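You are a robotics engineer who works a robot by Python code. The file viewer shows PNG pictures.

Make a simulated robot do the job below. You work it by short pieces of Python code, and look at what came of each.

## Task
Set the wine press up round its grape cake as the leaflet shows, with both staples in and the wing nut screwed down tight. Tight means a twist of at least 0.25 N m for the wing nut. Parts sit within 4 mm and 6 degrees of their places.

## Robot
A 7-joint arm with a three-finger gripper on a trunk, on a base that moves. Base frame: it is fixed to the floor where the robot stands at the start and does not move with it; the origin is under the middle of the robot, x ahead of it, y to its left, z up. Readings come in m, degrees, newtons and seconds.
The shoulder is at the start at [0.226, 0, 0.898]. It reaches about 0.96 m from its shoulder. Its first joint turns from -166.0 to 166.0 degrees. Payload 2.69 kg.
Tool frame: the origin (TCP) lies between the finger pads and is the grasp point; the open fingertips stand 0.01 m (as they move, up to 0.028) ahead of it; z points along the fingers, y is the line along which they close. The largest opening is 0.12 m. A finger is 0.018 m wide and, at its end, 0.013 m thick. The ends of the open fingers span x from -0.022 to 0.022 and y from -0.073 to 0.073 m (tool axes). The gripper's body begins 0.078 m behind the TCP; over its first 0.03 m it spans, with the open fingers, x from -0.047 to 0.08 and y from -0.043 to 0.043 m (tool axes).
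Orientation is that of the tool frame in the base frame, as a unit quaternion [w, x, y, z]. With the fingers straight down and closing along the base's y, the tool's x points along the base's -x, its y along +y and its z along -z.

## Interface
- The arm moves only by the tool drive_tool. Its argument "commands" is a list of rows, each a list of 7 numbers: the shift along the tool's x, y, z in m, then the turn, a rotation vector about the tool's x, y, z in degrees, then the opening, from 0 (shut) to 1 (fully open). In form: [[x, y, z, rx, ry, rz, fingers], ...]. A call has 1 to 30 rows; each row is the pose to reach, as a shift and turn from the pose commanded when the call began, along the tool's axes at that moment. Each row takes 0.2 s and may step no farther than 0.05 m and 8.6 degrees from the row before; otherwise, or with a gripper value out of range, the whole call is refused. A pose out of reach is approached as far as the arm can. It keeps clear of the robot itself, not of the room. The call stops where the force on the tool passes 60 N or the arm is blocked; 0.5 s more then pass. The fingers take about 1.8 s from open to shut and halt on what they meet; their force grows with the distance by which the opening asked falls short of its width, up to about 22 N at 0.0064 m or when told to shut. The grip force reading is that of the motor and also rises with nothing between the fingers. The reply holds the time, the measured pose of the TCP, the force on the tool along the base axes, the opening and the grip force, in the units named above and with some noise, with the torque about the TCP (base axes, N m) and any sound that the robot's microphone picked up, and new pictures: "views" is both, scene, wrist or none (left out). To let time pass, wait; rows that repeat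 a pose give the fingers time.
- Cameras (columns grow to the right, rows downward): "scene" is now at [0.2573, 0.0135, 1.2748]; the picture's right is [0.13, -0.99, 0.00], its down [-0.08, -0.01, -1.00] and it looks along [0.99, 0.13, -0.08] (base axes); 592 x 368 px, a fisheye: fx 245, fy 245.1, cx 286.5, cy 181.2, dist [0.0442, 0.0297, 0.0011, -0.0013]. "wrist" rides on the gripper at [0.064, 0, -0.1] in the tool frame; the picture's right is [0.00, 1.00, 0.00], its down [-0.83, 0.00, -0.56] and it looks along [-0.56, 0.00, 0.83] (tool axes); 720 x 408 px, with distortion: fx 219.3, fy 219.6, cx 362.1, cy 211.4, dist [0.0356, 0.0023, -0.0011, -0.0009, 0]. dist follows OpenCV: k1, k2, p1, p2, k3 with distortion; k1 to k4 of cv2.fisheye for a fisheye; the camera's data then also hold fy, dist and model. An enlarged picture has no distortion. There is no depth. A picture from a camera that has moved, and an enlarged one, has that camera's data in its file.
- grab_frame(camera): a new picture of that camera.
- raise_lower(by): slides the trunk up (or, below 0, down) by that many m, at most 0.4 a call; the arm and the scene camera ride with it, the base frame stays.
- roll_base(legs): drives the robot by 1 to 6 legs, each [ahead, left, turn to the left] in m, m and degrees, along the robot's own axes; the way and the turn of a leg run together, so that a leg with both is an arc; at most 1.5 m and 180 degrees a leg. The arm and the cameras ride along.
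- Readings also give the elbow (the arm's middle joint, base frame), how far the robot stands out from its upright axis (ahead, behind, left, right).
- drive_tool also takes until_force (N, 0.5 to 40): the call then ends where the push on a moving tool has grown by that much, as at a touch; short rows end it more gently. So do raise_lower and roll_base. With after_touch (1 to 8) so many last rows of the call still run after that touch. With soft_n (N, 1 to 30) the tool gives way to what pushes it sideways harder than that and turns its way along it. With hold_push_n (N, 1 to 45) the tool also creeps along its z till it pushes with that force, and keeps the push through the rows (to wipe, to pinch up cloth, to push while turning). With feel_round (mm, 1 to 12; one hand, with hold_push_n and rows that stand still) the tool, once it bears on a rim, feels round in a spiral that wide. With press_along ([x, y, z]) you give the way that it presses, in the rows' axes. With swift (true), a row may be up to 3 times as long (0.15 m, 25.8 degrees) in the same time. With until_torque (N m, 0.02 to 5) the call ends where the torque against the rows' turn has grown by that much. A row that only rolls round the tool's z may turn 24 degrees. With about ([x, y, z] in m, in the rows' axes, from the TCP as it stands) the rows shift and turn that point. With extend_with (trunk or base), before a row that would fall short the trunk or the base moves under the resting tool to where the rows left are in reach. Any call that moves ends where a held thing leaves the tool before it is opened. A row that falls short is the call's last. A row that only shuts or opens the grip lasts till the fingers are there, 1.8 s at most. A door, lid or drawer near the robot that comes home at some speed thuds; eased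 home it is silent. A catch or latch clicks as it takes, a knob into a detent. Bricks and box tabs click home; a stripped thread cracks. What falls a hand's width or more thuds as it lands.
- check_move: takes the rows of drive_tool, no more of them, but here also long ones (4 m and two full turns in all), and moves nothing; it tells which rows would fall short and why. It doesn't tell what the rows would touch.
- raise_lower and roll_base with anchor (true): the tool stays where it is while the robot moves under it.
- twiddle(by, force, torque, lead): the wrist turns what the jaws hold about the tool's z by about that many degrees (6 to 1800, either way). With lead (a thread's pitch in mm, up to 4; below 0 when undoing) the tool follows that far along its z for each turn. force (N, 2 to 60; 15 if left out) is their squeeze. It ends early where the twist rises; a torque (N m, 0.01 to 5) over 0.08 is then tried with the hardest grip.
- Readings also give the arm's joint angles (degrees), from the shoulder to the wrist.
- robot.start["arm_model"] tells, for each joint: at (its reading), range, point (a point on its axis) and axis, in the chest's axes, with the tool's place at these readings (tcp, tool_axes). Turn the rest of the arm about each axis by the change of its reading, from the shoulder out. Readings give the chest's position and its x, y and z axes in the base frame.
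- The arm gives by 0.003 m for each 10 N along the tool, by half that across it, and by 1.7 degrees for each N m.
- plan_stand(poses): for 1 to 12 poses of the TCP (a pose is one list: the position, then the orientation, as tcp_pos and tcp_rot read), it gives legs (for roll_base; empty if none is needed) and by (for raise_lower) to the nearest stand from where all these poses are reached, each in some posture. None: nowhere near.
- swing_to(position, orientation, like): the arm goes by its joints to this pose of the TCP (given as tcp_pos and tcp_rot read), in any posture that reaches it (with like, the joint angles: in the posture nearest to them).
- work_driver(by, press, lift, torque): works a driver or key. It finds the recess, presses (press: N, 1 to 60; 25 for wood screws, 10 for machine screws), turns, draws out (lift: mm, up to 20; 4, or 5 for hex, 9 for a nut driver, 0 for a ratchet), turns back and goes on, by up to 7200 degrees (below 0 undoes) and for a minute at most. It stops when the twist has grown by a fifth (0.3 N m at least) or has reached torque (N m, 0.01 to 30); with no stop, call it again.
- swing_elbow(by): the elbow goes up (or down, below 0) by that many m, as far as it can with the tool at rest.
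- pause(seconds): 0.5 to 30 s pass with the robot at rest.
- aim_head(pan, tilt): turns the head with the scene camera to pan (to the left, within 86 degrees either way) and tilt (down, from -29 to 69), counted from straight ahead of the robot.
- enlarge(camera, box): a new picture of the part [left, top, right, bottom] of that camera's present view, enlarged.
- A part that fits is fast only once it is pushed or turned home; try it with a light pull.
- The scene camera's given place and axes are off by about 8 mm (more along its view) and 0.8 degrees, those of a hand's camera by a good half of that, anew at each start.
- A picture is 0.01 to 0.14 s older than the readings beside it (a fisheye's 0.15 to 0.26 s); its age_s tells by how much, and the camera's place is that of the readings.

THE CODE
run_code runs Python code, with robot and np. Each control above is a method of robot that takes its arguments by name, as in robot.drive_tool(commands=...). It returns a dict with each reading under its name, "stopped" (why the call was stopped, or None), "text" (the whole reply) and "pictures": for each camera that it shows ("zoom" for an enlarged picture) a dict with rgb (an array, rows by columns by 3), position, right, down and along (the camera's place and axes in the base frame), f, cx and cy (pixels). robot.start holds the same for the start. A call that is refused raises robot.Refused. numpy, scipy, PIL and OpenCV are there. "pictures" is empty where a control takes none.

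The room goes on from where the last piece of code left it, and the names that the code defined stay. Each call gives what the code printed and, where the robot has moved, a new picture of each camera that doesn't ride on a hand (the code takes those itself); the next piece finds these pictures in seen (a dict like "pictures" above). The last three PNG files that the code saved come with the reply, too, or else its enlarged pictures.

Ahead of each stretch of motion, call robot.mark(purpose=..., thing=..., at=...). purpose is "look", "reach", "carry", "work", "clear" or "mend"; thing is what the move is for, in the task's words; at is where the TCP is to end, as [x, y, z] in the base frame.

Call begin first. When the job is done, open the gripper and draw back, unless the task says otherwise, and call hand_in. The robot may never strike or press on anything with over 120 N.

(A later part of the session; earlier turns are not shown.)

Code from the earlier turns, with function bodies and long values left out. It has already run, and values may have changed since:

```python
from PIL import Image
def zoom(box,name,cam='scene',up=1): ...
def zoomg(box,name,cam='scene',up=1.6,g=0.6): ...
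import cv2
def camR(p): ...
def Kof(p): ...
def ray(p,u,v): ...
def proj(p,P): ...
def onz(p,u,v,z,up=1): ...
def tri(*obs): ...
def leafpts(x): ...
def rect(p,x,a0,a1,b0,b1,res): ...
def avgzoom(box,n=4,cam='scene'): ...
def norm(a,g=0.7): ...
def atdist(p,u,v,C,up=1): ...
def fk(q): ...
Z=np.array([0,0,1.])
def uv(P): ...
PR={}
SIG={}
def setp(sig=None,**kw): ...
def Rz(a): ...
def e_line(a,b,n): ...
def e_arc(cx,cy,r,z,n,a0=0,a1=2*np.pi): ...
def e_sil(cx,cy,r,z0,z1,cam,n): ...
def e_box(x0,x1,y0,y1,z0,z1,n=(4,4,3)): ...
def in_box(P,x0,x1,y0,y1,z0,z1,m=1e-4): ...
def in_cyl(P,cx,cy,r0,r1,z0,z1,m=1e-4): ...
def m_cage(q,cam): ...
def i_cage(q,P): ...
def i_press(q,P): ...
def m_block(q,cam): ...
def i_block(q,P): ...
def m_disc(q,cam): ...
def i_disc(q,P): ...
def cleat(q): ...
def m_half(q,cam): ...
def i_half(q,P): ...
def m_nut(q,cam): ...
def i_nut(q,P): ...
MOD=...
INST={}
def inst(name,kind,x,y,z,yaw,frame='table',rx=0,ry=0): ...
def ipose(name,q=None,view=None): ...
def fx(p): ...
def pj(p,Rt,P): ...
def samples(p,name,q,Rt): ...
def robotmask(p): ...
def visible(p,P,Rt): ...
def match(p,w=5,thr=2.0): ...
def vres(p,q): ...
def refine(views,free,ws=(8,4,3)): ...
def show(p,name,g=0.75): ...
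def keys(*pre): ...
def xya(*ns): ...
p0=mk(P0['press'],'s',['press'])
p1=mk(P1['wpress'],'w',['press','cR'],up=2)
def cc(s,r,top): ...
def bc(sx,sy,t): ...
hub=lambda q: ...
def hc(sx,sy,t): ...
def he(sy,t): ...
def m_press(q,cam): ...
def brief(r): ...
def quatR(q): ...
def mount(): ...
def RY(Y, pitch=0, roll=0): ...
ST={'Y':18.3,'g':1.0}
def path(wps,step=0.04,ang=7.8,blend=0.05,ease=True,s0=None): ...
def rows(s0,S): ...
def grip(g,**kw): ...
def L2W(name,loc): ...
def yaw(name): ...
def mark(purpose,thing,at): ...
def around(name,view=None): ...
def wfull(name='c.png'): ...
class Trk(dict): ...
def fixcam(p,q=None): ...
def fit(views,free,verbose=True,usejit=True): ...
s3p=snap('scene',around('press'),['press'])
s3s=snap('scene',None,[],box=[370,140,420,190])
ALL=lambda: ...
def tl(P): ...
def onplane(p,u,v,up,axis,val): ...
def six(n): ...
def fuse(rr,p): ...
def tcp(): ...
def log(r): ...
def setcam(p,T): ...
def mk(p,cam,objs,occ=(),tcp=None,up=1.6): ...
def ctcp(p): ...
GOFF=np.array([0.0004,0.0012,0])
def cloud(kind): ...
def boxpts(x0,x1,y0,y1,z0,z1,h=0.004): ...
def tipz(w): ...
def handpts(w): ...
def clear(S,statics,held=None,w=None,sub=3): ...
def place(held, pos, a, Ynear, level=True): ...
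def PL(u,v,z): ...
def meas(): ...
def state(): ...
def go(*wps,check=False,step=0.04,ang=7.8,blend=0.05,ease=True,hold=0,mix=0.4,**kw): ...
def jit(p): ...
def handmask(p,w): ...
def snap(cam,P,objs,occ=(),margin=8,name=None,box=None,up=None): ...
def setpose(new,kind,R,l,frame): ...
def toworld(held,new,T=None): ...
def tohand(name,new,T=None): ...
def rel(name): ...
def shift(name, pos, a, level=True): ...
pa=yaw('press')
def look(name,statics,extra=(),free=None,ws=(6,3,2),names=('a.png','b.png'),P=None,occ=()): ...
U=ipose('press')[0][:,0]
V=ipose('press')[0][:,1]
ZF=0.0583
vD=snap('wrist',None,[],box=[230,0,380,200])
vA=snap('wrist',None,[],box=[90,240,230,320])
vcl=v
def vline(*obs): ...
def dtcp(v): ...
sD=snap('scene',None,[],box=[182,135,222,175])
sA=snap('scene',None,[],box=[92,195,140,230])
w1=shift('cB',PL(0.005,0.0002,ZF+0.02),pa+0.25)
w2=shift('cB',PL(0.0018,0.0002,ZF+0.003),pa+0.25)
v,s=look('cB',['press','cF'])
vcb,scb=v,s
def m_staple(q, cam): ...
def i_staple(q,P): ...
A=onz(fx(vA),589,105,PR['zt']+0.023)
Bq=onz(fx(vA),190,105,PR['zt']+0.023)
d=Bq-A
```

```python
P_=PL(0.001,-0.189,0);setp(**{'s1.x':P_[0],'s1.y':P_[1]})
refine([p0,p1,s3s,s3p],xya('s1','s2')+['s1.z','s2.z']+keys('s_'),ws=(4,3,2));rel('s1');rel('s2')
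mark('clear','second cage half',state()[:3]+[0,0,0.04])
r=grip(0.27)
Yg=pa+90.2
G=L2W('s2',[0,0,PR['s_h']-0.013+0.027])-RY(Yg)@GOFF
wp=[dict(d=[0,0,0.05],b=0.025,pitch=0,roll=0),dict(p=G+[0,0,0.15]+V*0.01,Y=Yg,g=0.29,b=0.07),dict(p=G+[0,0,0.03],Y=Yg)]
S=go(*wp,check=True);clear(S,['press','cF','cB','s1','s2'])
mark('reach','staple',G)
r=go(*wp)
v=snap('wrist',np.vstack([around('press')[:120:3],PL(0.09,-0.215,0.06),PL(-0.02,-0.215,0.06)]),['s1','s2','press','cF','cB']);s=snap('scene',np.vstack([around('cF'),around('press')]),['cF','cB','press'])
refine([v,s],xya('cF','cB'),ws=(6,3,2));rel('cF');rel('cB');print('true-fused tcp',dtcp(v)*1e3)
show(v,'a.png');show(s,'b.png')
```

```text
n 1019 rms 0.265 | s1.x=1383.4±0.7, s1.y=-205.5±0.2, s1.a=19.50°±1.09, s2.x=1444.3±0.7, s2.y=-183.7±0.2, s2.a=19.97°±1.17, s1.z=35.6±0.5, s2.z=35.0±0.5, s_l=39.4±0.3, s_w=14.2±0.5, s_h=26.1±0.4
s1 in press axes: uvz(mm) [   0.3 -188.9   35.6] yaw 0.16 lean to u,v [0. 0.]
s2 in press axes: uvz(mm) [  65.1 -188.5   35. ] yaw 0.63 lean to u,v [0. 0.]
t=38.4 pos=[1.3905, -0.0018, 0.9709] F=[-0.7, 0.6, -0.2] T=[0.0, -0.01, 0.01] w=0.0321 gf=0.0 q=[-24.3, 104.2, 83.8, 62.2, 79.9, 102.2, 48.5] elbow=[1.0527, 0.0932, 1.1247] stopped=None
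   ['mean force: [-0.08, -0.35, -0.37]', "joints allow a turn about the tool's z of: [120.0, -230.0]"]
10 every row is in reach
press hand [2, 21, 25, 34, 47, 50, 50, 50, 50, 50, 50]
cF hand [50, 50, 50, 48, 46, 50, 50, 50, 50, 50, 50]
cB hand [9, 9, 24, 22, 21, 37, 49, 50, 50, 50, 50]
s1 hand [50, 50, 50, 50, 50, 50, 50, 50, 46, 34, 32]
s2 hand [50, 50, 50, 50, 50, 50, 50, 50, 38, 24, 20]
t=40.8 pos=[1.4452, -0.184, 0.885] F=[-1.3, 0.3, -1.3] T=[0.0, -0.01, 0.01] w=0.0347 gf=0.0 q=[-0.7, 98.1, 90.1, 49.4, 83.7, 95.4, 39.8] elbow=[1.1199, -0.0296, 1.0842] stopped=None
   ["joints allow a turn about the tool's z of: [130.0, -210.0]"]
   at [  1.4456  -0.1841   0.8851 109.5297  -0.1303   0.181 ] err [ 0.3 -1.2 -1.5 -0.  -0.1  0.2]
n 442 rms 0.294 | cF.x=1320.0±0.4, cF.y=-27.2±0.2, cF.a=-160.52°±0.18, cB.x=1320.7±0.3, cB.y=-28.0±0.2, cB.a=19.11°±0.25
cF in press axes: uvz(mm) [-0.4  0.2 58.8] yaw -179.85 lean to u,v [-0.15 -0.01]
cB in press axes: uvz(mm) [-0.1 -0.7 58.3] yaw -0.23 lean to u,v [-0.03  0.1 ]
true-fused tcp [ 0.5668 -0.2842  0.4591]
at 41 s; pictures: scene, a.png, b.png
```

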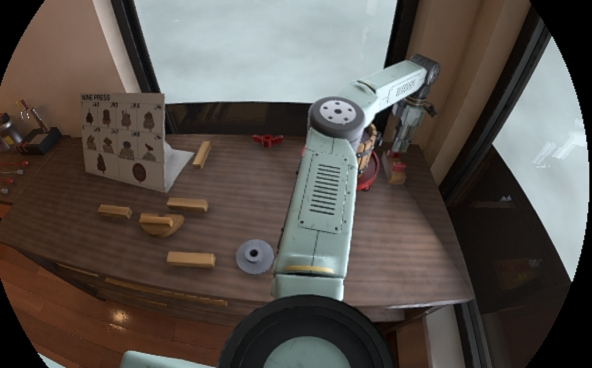

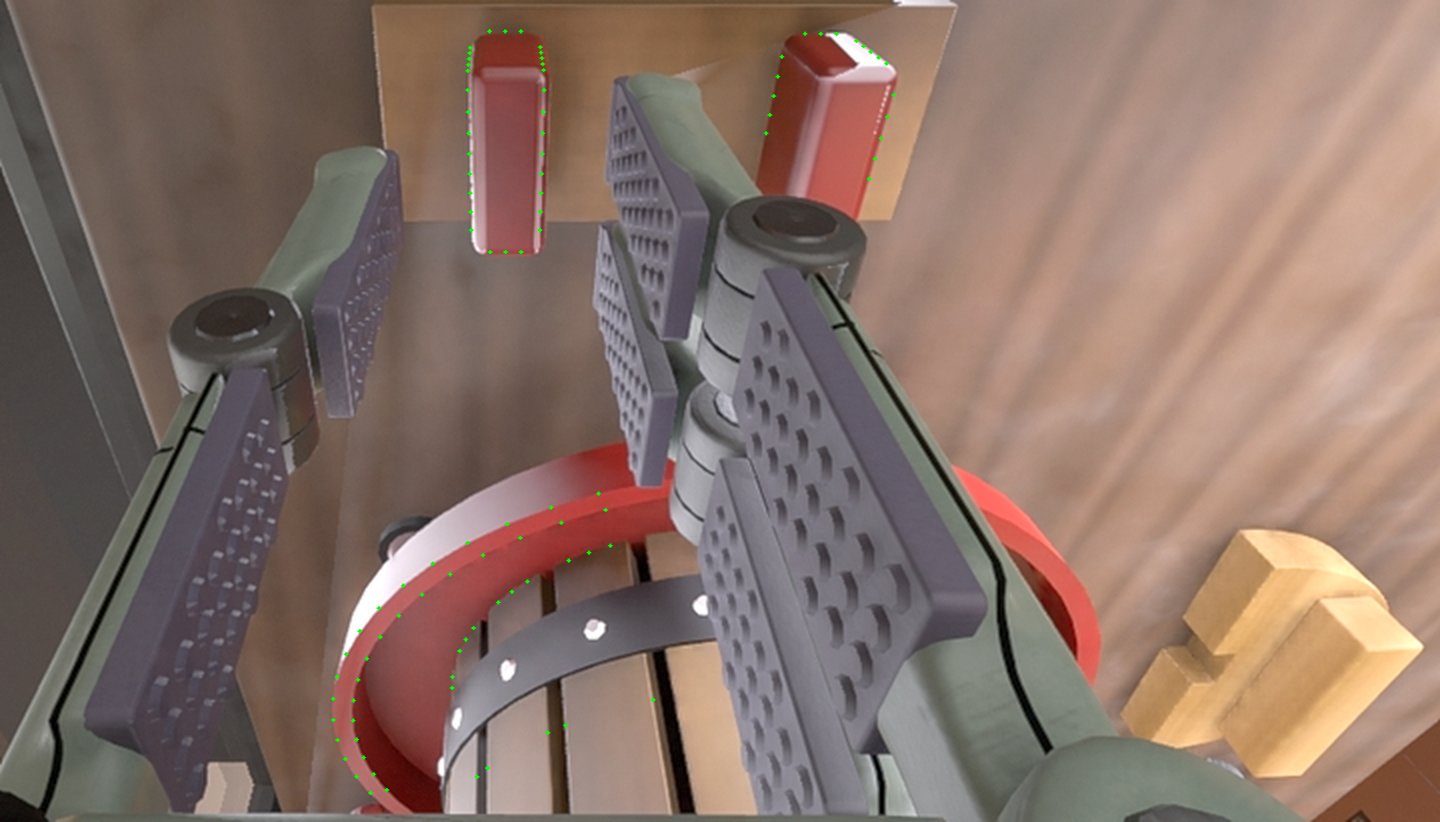

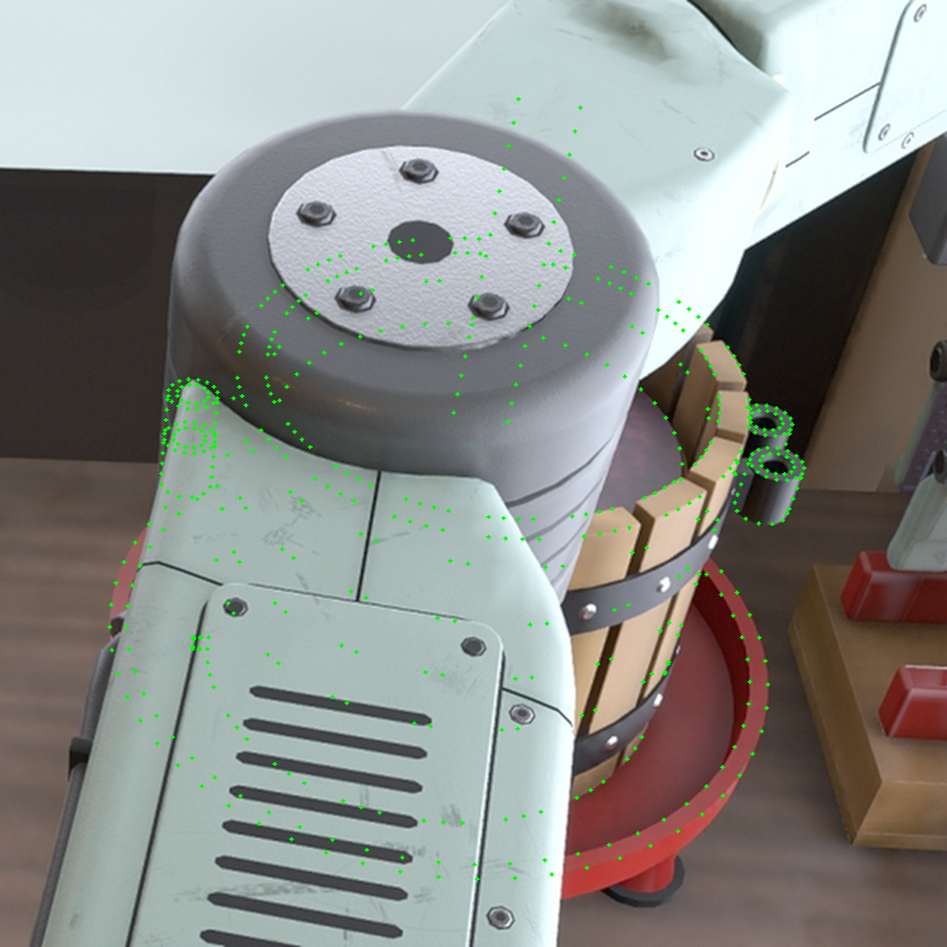

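```python
def armpts():
    rr=ST['r'];return np.array(rr['chest position'])+fk(np.array(rr['joint angles']))[2]@np.array(rr['chest axes'])
def armmask(p):
    A=armpts();Rt=fixcam(p)
    for a,b,rad in ((A[2],A[3],0.06),(A[3],A[4],0.07),(A[4],A[5],0.055)):
        for t_ in np.linspace(0,1,12):
            c=a+(b-a)*t_;d=c-Rt[1];d/=np.linalg.norm(d);e1=np.cross(d,Z);e1/=np.linalg.norm(e1);e2=np.cross(d,e1);an=np.linspace(0,6.28,20)[:,None]
            P=c+rad*(np.cos(an)*e1+np.sin(an)*e2)
            if (((P-Rt[1])@Rt[0])[:,2]>0.01).all(): p['mask'].append((np.clip(pj(p,Rt,P),-5000,5000)*p['up']).tolist())
_snap=snap
def snap(cam,P,objs,occ=(),margin=8,name=None,box=None,up=None):
    p=_snap(cam,P,objs,occ,margin,None,box,up)
    if cam=='scene': armmask(p)
    if name: show(p,name)
    return p
A=armpts();d=(A[5]-A[4])/np.linalg.norm(A[5]-A[4]);o=PL(0,0,0.29)-A[4];print('forearm axis to spindle top',np.linalg.norm(o-d*(o@d)),o-d*(o@d))
armmask(s);vs2=v
for n in ('cF','cB'): setp(**{n+'.rx':0,n+'.ry':0,n+'.z':ZF})
refine([v,s,vcb,scb,p0,p1,s3s,s3p],xya('cF','cB','s1','s2')+['s1.z','s2.z']+keys('s_'),ws=(4,2));[rel(n) for n in ('cF','cB','s1','s2')];print(dtcp(v)*1e3)
Yg=yaw('s2')+90
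G=L2W('s2',[0,0,PR['s_h']-0.013+0.027])-RY(Yg)@GOFF-dtcp(v)
r=go(dict(p=G,Y=Yg,pitch=0,roll=0,g=0.24),step=0.014)
r=grip(0)
tohand('s2','HS')
v=snap('wrist',np.vstack([around('press')[:120:3],PL(0.09,-0.215,0.06),PL(-0.02,-0.215,0.06)]),['s1','HS','press'],name='a.png')
```

```text
forearm axis to spindle top 0.0775490726184652 [ 0.0385  0.0595 -0.0315]
n 1888 rms 0.263 | cF.x=1320.1±0.2, cF.y=-27.3±0.1, cF.a=-160.37°±0.10, cB.x=1320.2±0.2, cB.y=-28.0±0.1, cB.a=19.41°±0.13, s1.x=1383.2±0.3, s1.y=-205.5±0.2, s1.a=19.56°±0.95, s2.x=1443.7±0.3, s2.y=-183.6±0.2, s2.a=19.71°±0.69, s1.z=35.8±0.3, s2.z=35.4±0.3, s_l=39.4±0.2, s_w=14.3±0.2, s_h=26.0±0.3
cF in press axes: uvz(mm) [-0.4  0.2 58.3] yaw -179.71 lean to u,v [0. 0.]
cB in press axes: uvz(mm) [-0.5 -0.5 58.3] yaw 0.08 lean to u,v [0. 0.]
s1 in press axes: uvz(mm) [   0.2 -188.9   35.8] yaw 0.22 lean to u,v [0. 0.]
s2 in press axes: uvz(mm) [  64.5 -188.3   35.4] yaw 0.38 lean to u,v [0. 0.]
[ 0.213  -0.4144  0.3117]
t=42.0 pos=[1.444, -0.1812, 0.8557] F=[0.6, 0.1, -0.4] T=[0.01, -0.03, 0.0] w=0.0291 gf=0.0 q=[-1.9, 95.9, 91.1, 51.5, 84.7, 92.9, 39.1] elbow=[1.12, -0.0253, 1.0694] stopped=None
   ["joints allow a turn about the tool's z of: [130.0, -210.0]"]
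   at [  1.4445  -0.1814   0.8554 109.5641  -0.0431   0.0695] err [-0.   1.  -1.3 -0.1 -0.   0.1]
t=43.2 pos=[1.444, -0.1812, 0.8556] F=[-0.2, 0.1, 0.1] T=[0.04, 0.02, 0.0] w=0.0153 gf=21.8 q=[-1.9, 95.9, 91.1, 51.5, 84.7, 92.9, 38.6] elbow=[1.12, -0.0253, 1.0694] stopped=None
   ['mean force: [0.16, -0.18, 0.08]', "joints allow a turn about the tool's z of: [130.0, -210.0]"]
at 43 s; pictures: scene, a.png
```

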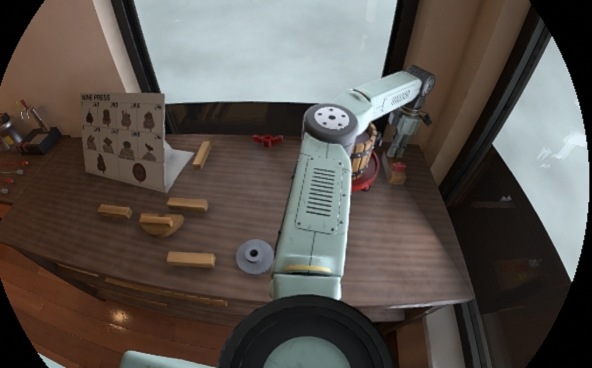

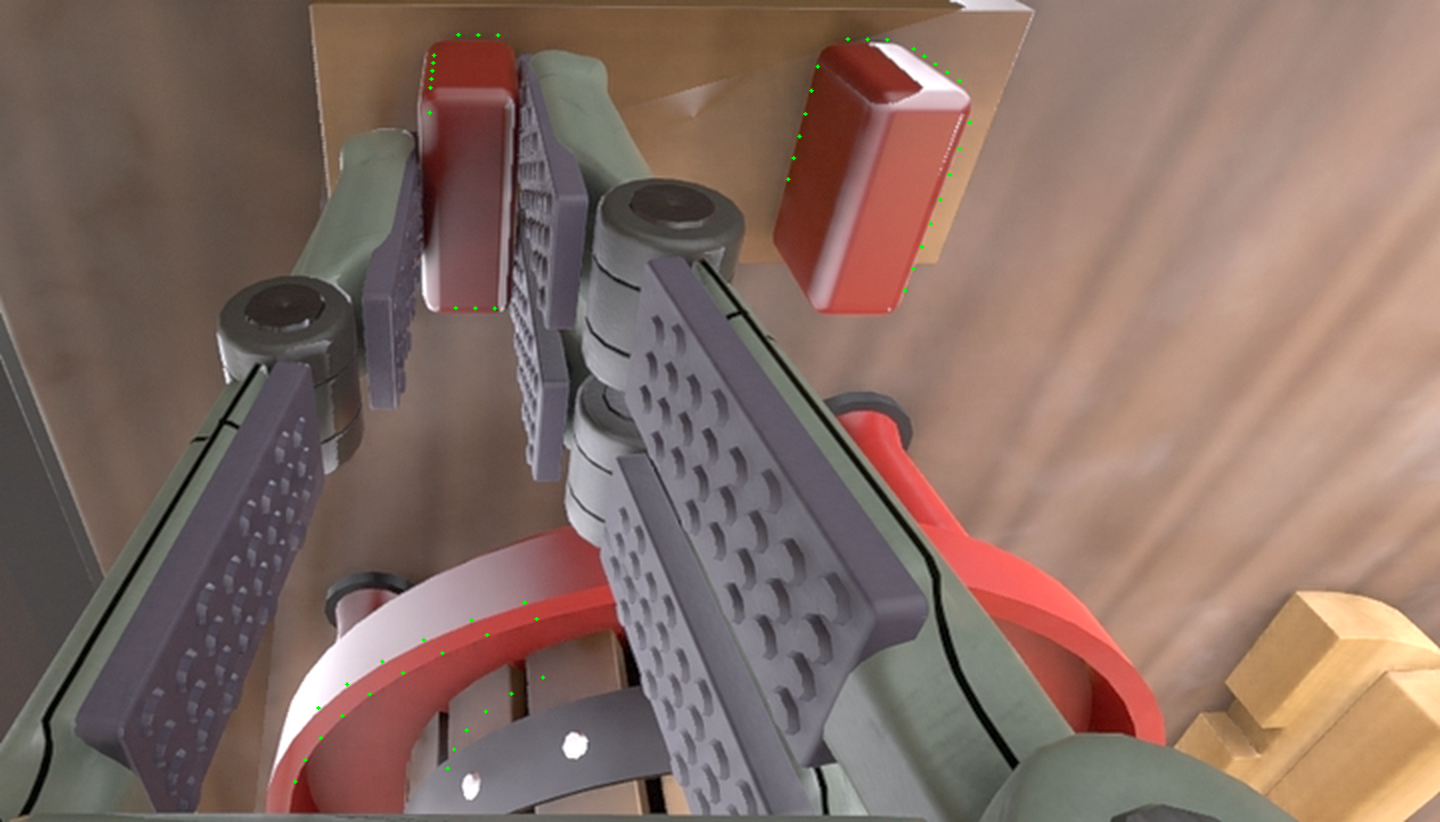

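```python
PR['HS.y']=GOFF[1]
def eyes(side):
    a=L2W('cF',[PR['c_ex'],-side*PR['c_ey'],PR['c_ez']]);b=L2W('cB',[PR['c_ex'],side*PR['c_ey'],PR['c_ez']]);d=b-a
    return (a+b)/2,np.degrees(np.arctan2(d[1],d[0])),np.linalg.norm(d)
E,ea,ed=eyes(-1);print(E,ea,ed,eyes(1))
end=place('HS',E+Z*0.038,ea+90,199,level=False)
mark('carry','staple',place('HS',E+Z*0.009,ea+90,199,level=False)['p'])
r=go(dict(d=[0,0,0.036]),step=0.012,ease=False)
sl=snap('scene',around('HS')[:1]*0+tcp()[1]+np.array([[0,0,-0.08],[0,0,-0.01]]),['HS'],margin=14,name='c.png')
```

```text
[ 1.3515 -0.1161  0.9433] 17.814103779032276 0.023127311121771948 (array([1.2888, 0.0608, 0.9433]), np.float64(17.86403599781838), np.float64(0.02382488308701207))
t=44.5 pos=[1.4454, -0.1844, 0.8916] F=[0.3, 0.2, -0.6] T=[0.03, -0.04, 0.0] w=0.0153 gf=21.7 q=[-0.8, 98.7, 89.9, 49.3, 83.4, 95.9, 39.4] elbow=[1.1213, -0.0293, 1.0878] stopped=None
   ["joints allow a turn about the tool's z of: [130.0, -210.0]"]
   at [  1.4453  -0.1833   0.8921 110.062   -0.095    0.1416] err [ 0.8 -1.2  0.   0.4 -0.1  0.1]
at 44 s; pictures: scene, c.png
```

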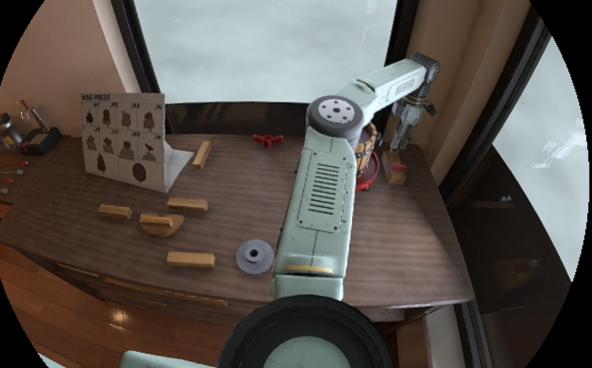

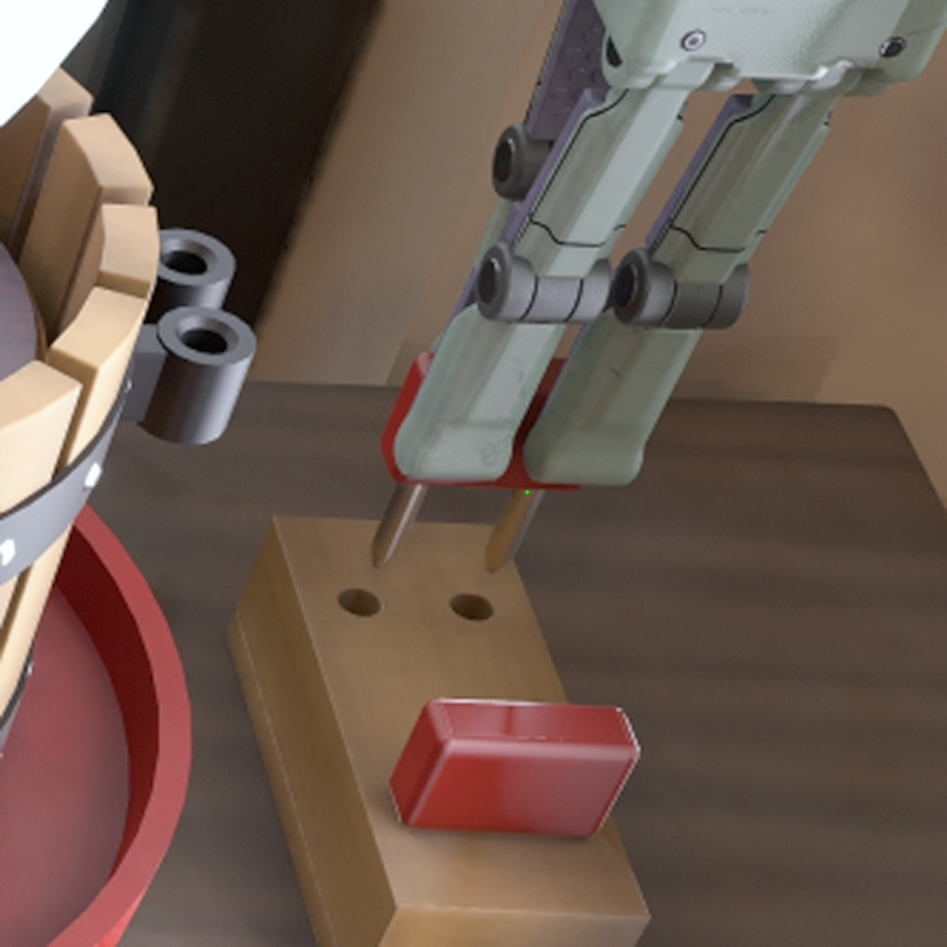

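```python
R,t=tcp()
for u_,v_ in ((379,565),(494,570)): print(onplane(fx(sl),u_,v_,1.6,1,GOFF[1]))
print([PR[k] for k in six('HS')])
for u_,v_ in ((359,602),(472,607)): print((onz(fx(sl),u_,v_,PR['zt']+0.035,1.6)-PL(0,0,0))@ipose('press')[0])
end=place('HS',E+Z*0.034,ea+90,199,level=False)
wp=[dict(p=PL(0.05,-0.18,0.21),Y=145,b=0.06),dict(p=end['p']-V*0.02+Z*0.012,Y=end['Y']-3,b=0.02),end]
S=go(*wp,check=True);clear(S,['press','cF','cB'],'HS',0.015)
r=go(*wp)
toworld('HS','sR')
Pq=np.vstack([around('sR'),E+U*0.03-Z*0.02,E-U*0.03-Z*0.02,E+V*0.04,E-V*0.02])
v=snap('wrist',Pq,['sR','cF','cB','press'],margin=25);s=snap('scene',Pq,['sR','cF','cB','press'],margin=6)
refine([v,s],['sR.x','sR.y','sR.z'],ws=(8,4,2));rel('sR');print(dtcp(v)*1e3)
show(v,'a.png');show(s,'b.png')
```

```text
[-11.3   1.2  64.5]
[13.   1.2 64.6]
[-0.002516186633143433, np.float64(0.0012), -0.03824230122886422, -1.5771684482539012, -0.0007576417769965189, 0.001562371141119263]
[ 0.0651 -0.1765  0.035 ]
[ 0.0653 -0.2006  0.035 ]
13 every row is in reach
press hand [50, 50, 50, 50, 50, 50, 50, 50, 50, 50, 50, 50, 50, 47]
press held [50, 50, 50, 50, 50, 50, 50, 50, 50, 50, 50, 50, 47, 44]
cF hand [50, 50, 50, 50, 50, 50, 50, 50, 50, 43, 37, 33, 27, 25]
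cF held [50, 50, 50, 50, 50, 50, 50, 50, 48, 44, 40, 31, 20, 17]
cB hand [50, 50, 50, 50, 50, 50, 50, 49, 47, 40, 37, 33, 27, 25]
cB held [50, 50, 50, 50, 50, 50, 50, 47, 43, 43, 40, 32, 20, 17]
t=47.5 pos=[1.3475, -0.1153, 1.0162] F=[0.4, -0.6, -0.4] T=[-0.01, -0.01, 0.01] w=0.0153 gf=21.9 q=[-22.0, 111.9, 83.9, 74.7, 70.1, 100.9, -55.8] elbow=[1.0473, 0.0762, 1.1689] stopped=None
   ["joints allow a turn about the tool's z of: [230.0, -120.0]"]
   at [  1.3475  -0.1144   1.0168 198.2818   0.1027   0.1824] err [-1.3  1.4  1.3  0.1  0.1  0.2]
n 343 rms 0.259 | sR.x=1348.9±0.3, sR.y=-114.1±0.3, sR.z=198.4±0.4
sR in press axes: uvz(mm) [ -1.9 -91.3 198.4] yaw 88.58 lean to u,v [-0.19  0.14]
[-0.5685  0.0109  0.7526]
at 48 s; pictures: scene, a.png, b.png
```

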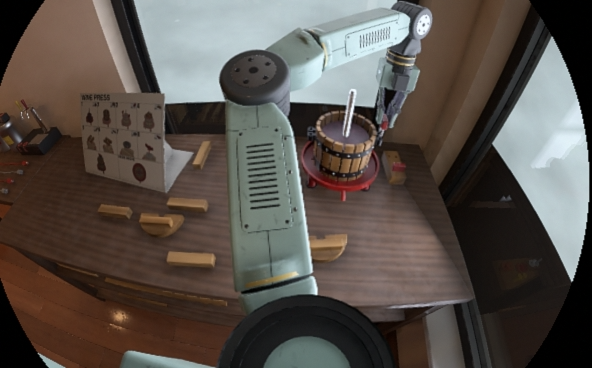

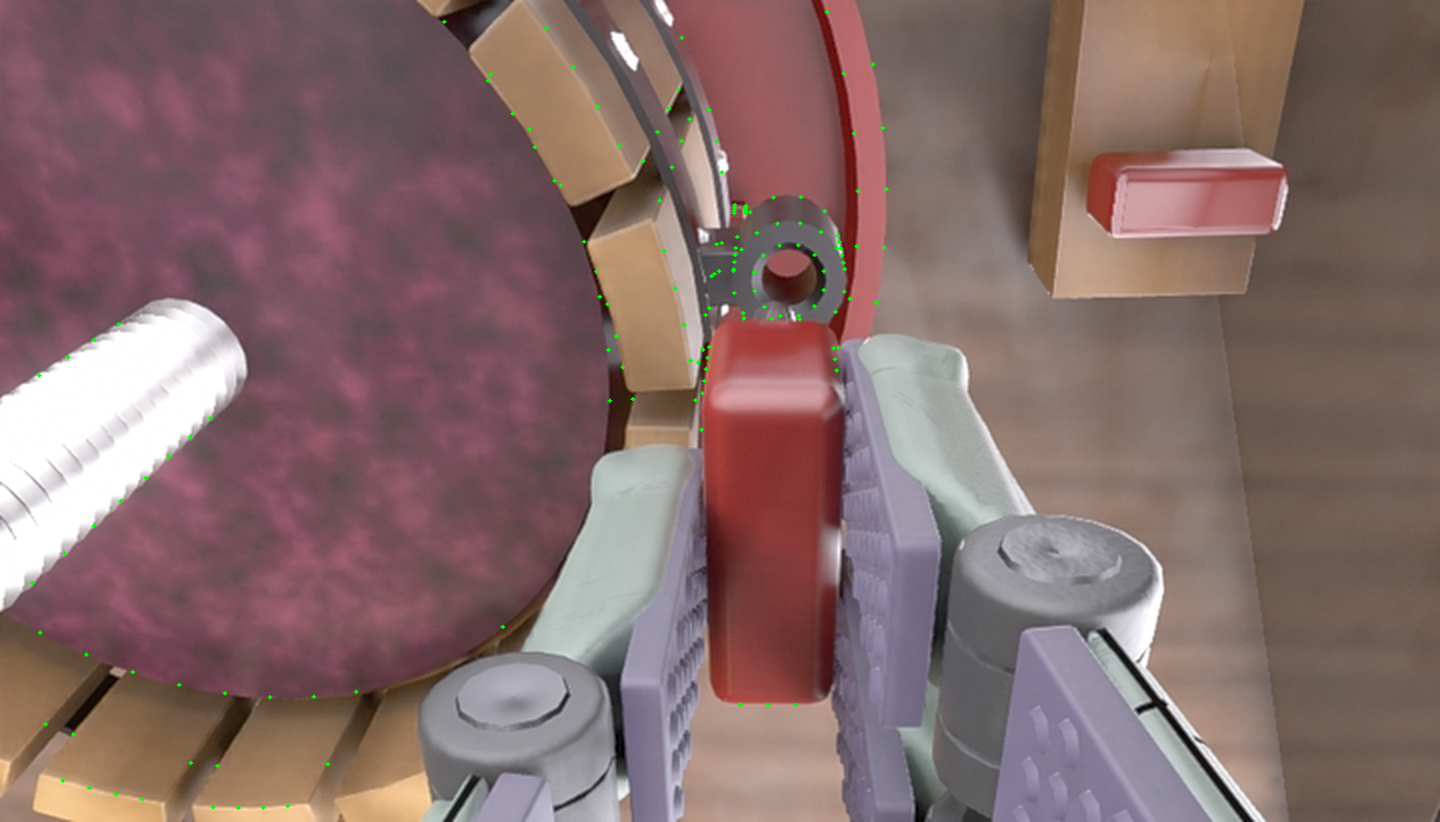

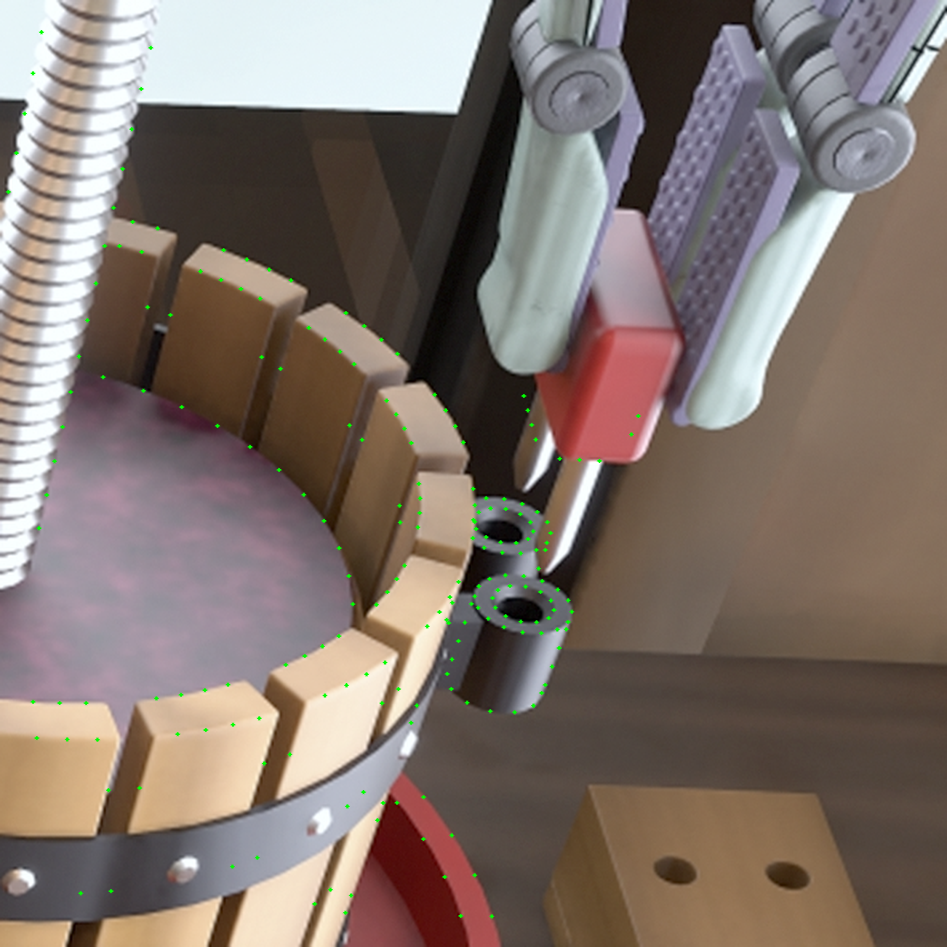

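```python
setp(0.0007,s_leg=0.0263)
def tip(sg): return lambda q:[0,sg*0.012,-q['s_leg']]
R_,t_=ipose('sR');sg=1 if R_[:,1]@U>0 else -1
s['pts']=[('sR',tip(sg),528,488),('sR',tip(-sg),547,570)];s['psig']=1.0
def unmask(p,name):
    R_,t_=ipose(name,PR,p);h=cv2.convexHull(pj(p,fixcam(p),cloud(INST[name][0])@R_.T+t_).astype(np.float32))[:,0];p['keep']=h
v['pts']=[('sR',lambda q:[0,-sg*(q['s_l']/2-0.0007),q['s_h']-0.0007],770,704),('sR',lambda q:[0,sg*(q['s_l']/2-0.0003),0.0015],776,320)];v['psig']=1.0
SIG['sR.rx']=SIG['sR.ry']=SIG['sR.a']=np.radians(0.7)
refine([v,s],six('sR')+['s_leg'],ws=(3,2));rel('sR')
for k in (sg,-sg): print('tip',(L2W('sR',tip(k)(PR))-PL(0,0,0))@ipose('press')[0]*1e3)
for n,sd in (('cB',-1),('cF',1)): print('eye',(L2W(n,[PR['c_ex'],sd*PR['c_ey'],PR['c_ez']])-PL(0,0,0))@ipose('press')[0]*1e3)
print((pj(s,fixcam(s),np.array([L2W('sR',tip(k)(PR)) for k in (sg,-sg)]))+.5)*1.6-.5, (pj(v,fixcam(v),np.array([L2W('sR',tip(k)(PR)) for k in (sg,-sg)]))+.5)*2-.5)
print((state()-meas())*1e3)
```

```text
n 347 rms 0.434 | sR.x=1348.9±0.3, sR.y=-115.9±0.1, sR.z=198.1±0.4, sR.a=108.59°±0.38, sR.rx=-3.21°±0.33, sR.ry=-0.50°±0.57, s_leg=26.4±0.5
sR in press axes: uvz(mm) [ -2.5 -93.  198.1] yaw 89.27 lean to u,v [0.59 3.19]
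tip [  9.213  -94.6338 171.6485]
tip [-14.7838 -94.3153 171.8767]
eye [ 11.4353 -94.3417 161.7612]
eye [-11.6839 -93.7279 161.7612]
[[523.0382 487.8654]
 [546.7731 568.5967]] [[790.407  315.129 ]
 [789.2124 472.058 ]]
[   0.7756   -0.8243   -0.7777  -61.5727  -61.6296 -109.4652    0.    ]
at 48 s; pictures: none, as the robot has not moved
```

```python
def crop(p,P,half,name,k=5,marks=None,g=0.7):
    Rt=fixcam(p);c=pj(p,Rt,np.atleast_2d(P))[0].astype(int);H,W=p['rgb'].shape[:2];x0,y0=max(0,c[0]-half),max(0,c[1]-half);a=p['rgb'][y0:c[1]+half,x0:c[0]+half].astype(float)
    im=cv2.resize(norm(a,g),None,fx=k,fy=k,interpolation=cv2.INTER_CUBIC)
    if marks is not None:
        for x,y in (pj(p,Rt,np.array(marks))-[x0,y0]+.5)*k-.5: cv2.circle(im,(int(x),int(y)),2,(0,255,0),-1)
    Image.fromarray(im).save(name);print(name,'origin',x0,y0,'k',k);return lambda u,v:((np.array([u,v])+.5)/k+[x0,y0])*p['up']-.5
def legpts(n): return [L2W(n,[0,k*0.012,-z]) for k in (1,-1) for z in np.linspace(0,0.0263,5)]
def boxc(n): return [L2W(n,[a*0.0071,b*0.0197,c*0.026]) for a in (1,-1) for b in (1,-1) for c in (0,1)]
cs=crop(s,E+Z*0.03,100,'a.png',marks=legpts('sR')+boxc('sR'))
vz=snap('wrist',E+Z*0.03,[],margin=45);cv=crop(vz,E+Z*0.03,200,'b.png',k=2.5,marks=legpts('sR')+boxc('sR'))
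```

```text
a.png origin 251 164 k 5
b.png origin 161 0 k 2.5
at 48 s; pictures: a.png, b.png
```

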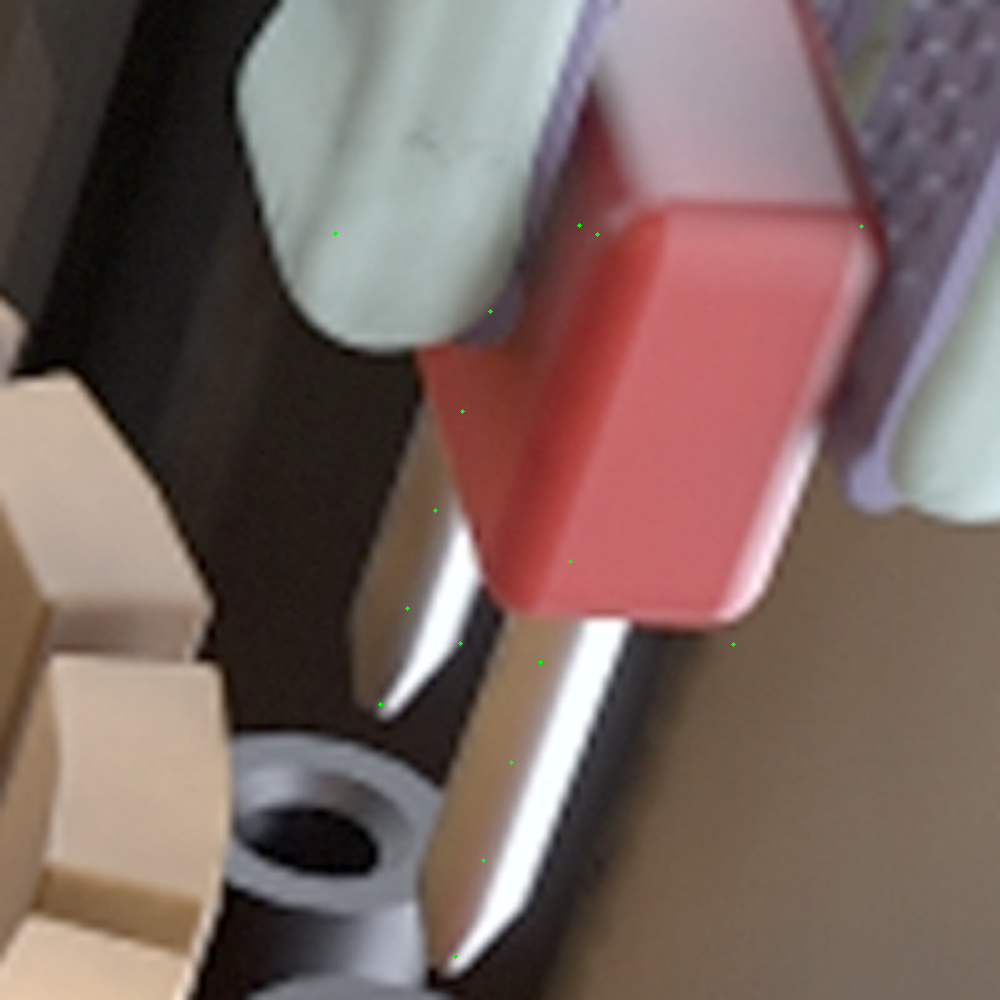

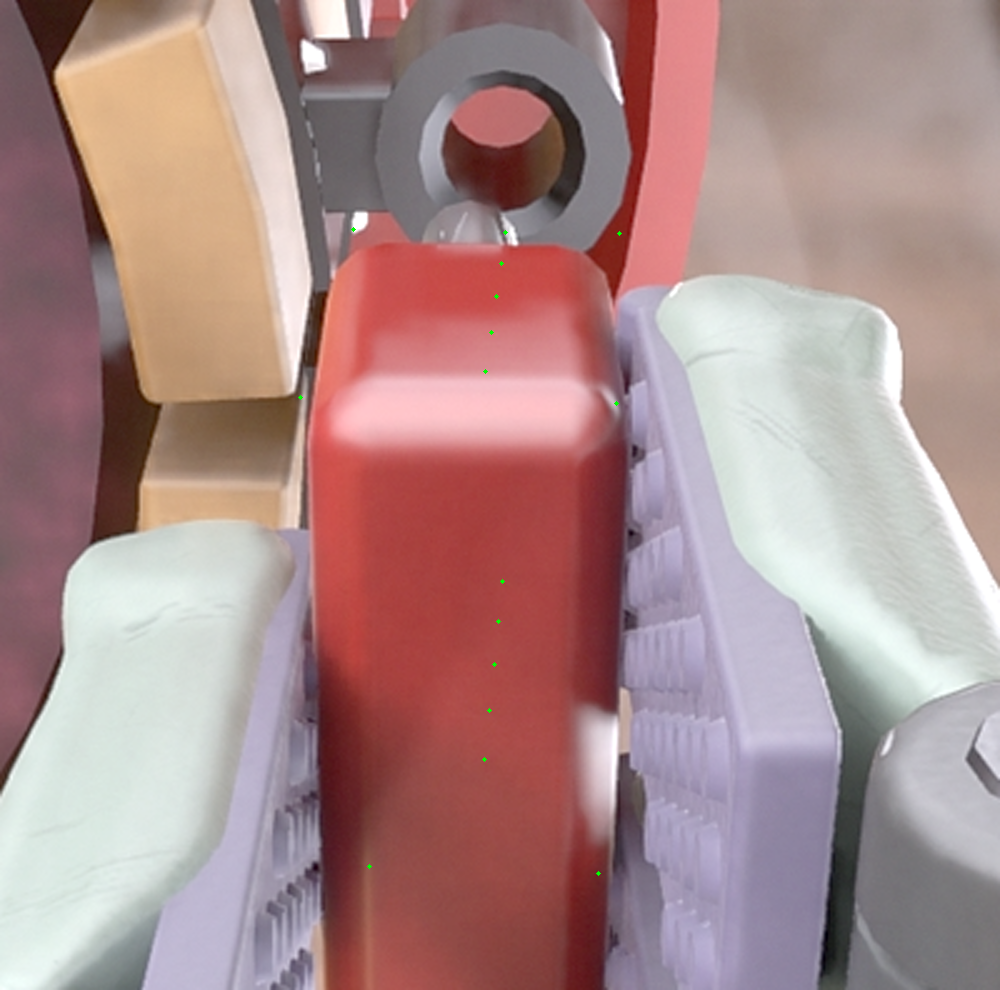

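```python
toworld('HS','sR');SIG['sR.rx']=SIG['sR.ry']=SIG['sR.a']=np.radians(0.5)
s['pts']=[('sR',tip(sg),*cs(378,708)),('sR',tip(-sg),*cs(448,966))];s['objs']=['cF','cB','press'];s['occ']=['sR']
vz['pts']=[('sR',lambda q:[0,sg*0.012,-0.021],*cv(472,250))];vz['objs']=['cB'];vz['occ']=['sR']
v['objs']=['cF','cB','press'];v['occ']=['sR']
refine([v,vz,s],six('sR')+['s_leg'],ws=(3,2));rel('sR')
for p in (v,vz,s): print(vres(p,PR)[-2*len(p['pts']):])
def tips(n):
    for k in (1,-1): print('tip',(L2W(n,tip(k)(PR))-PL(0,0,0))@ipose('press')[0]*1e3)
tips('sR')
print('eye by wrist',(onz(fx(vz),*cv(503,148),PL(0,0,0.1618)[2],2)-PL(0,0,0))@ipose('press')[0]*1e3,'by scene',(onz(fx(s),*cs(313,820),PL(0,0,0.1618)[2],1.6)-PL(0,0,0))@ipose('press')[0]*1e3)
cs=crop(s,E+Z*0.03,100,'a.png',marks=legpts('sR')+boxc('sR'));cv=crop(vz,E+Z*0.03,200,'b.png',k=2.5,marks=legpts('sR')+boxc('sR'))
```

```text
n 367 rms 0.47 | sR.x=1348.6±0.3, sR.y=-115.6±0.2, sR.z=197.4±0.5, sR.a=108.54°±0.34, sR.rx=-1.59°±0.30, sR.ry=-0.42°±0.39, s_leg=25.8±0.6
sR in press axes: uvz(mm) [ -2.8 -92.6 197.4] yaw 89.21 lean to u,v [0.13 1.63]
[ 0.9217 -0.4117  0.6477  0.739 ]
[3.4867 1.2175]
[-3.2066 -0.4599 -2.7155 -1.0768]
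tip [-14.8173 -93.1699 171.696 ]
tip [  9.1804 -93.5017 171.6508]
eye by wrist [ 11.7345 -94.6828 161.8   ] by scene [ 11.6822 -93.9612 161.8   ]
a.png origin 252 165 k 5
b.png origin 160 0 k 2.5
at 48 s; pictures: a.png, b.png
```

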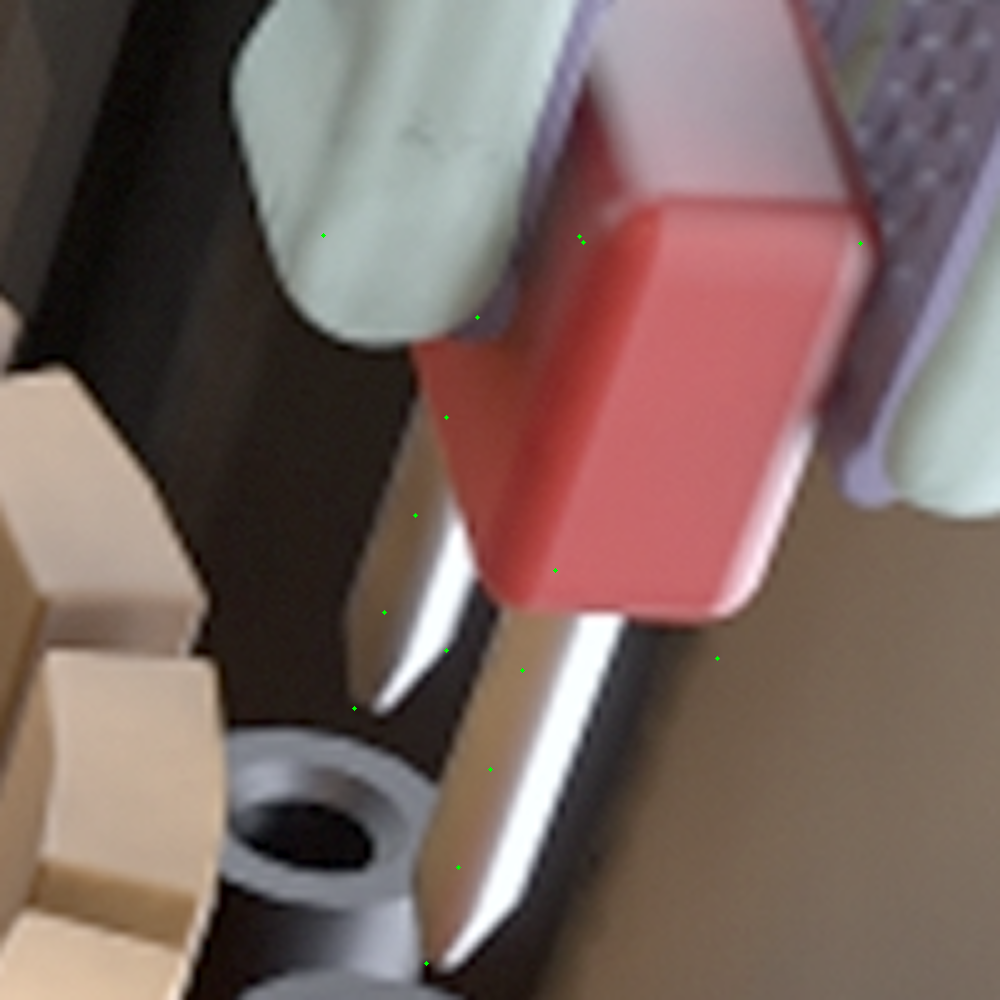

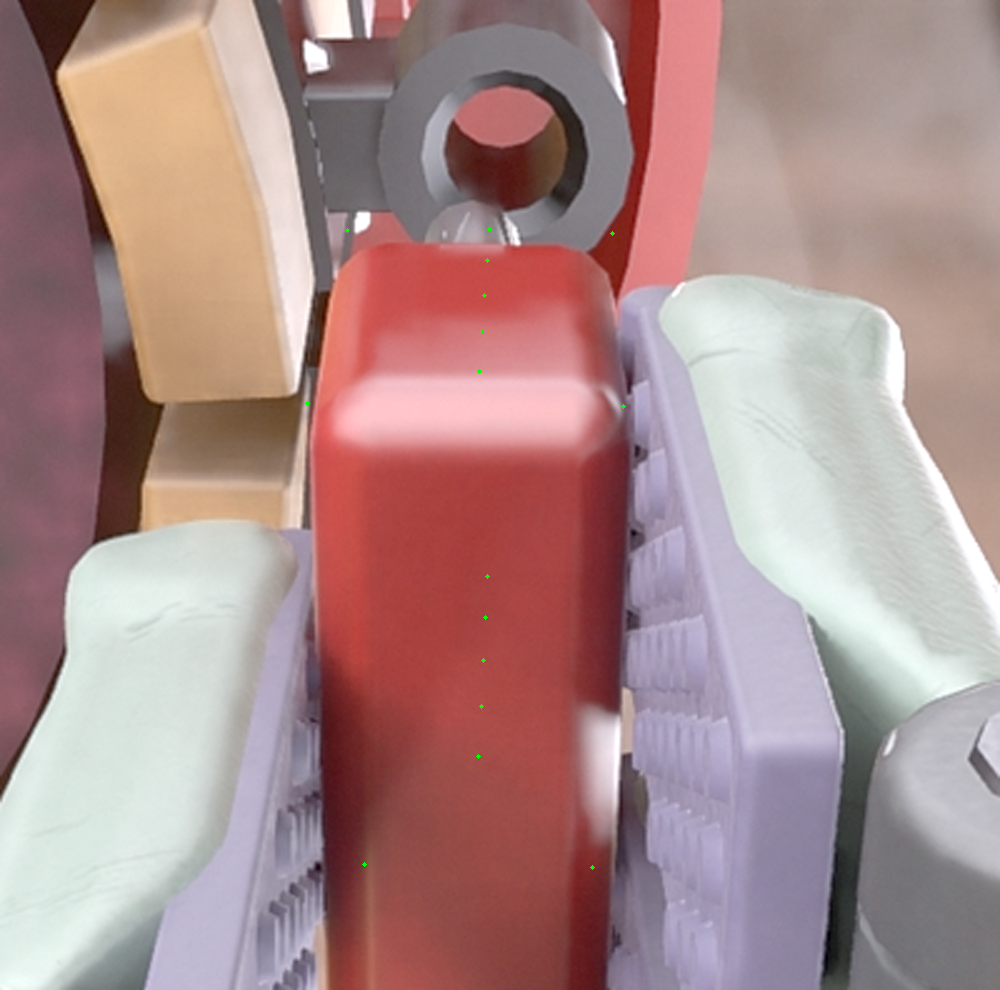

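```python
s_old,v_old=s,v
v=snap('wrist',Pq,['cF','cB','press'],['sR'],margin=25);s=snap('scene',Pq,['cF','cB','press'],['sR'],margin=6);vz=snap('wrist',E+Z*0.03,['cB'],['sR'],margin=45)
print(s['age_s'],s_old['age_s'],v['age_s'],v['rep']['position'],v_old['rep']['position'])
refine([v,vz,s],[],ws=(6,3,2));print(dtcp(v)*1e3)
cs=crop(s,E+Z*0.03,100,'a.png',marks=legpts('sR')+boxc('sR'));cv=crop(vz,E+Z*0.03,200,'b.png',k=2.5,marks=legpts('sR')+boxc('sR'))
```

```text
0.199 0.199 0.109 [ 1.4084 -0.0936  1.1161] [ 1.4084 -0.0936  1.1161]
n 355 rms 0.246 | 
[-0.6098  0.0539  0.6434]
a.png origin 246 165 k 5
b.png origin 163 0 k 2.5
at 48 s; pictures: a.png, b.png
```

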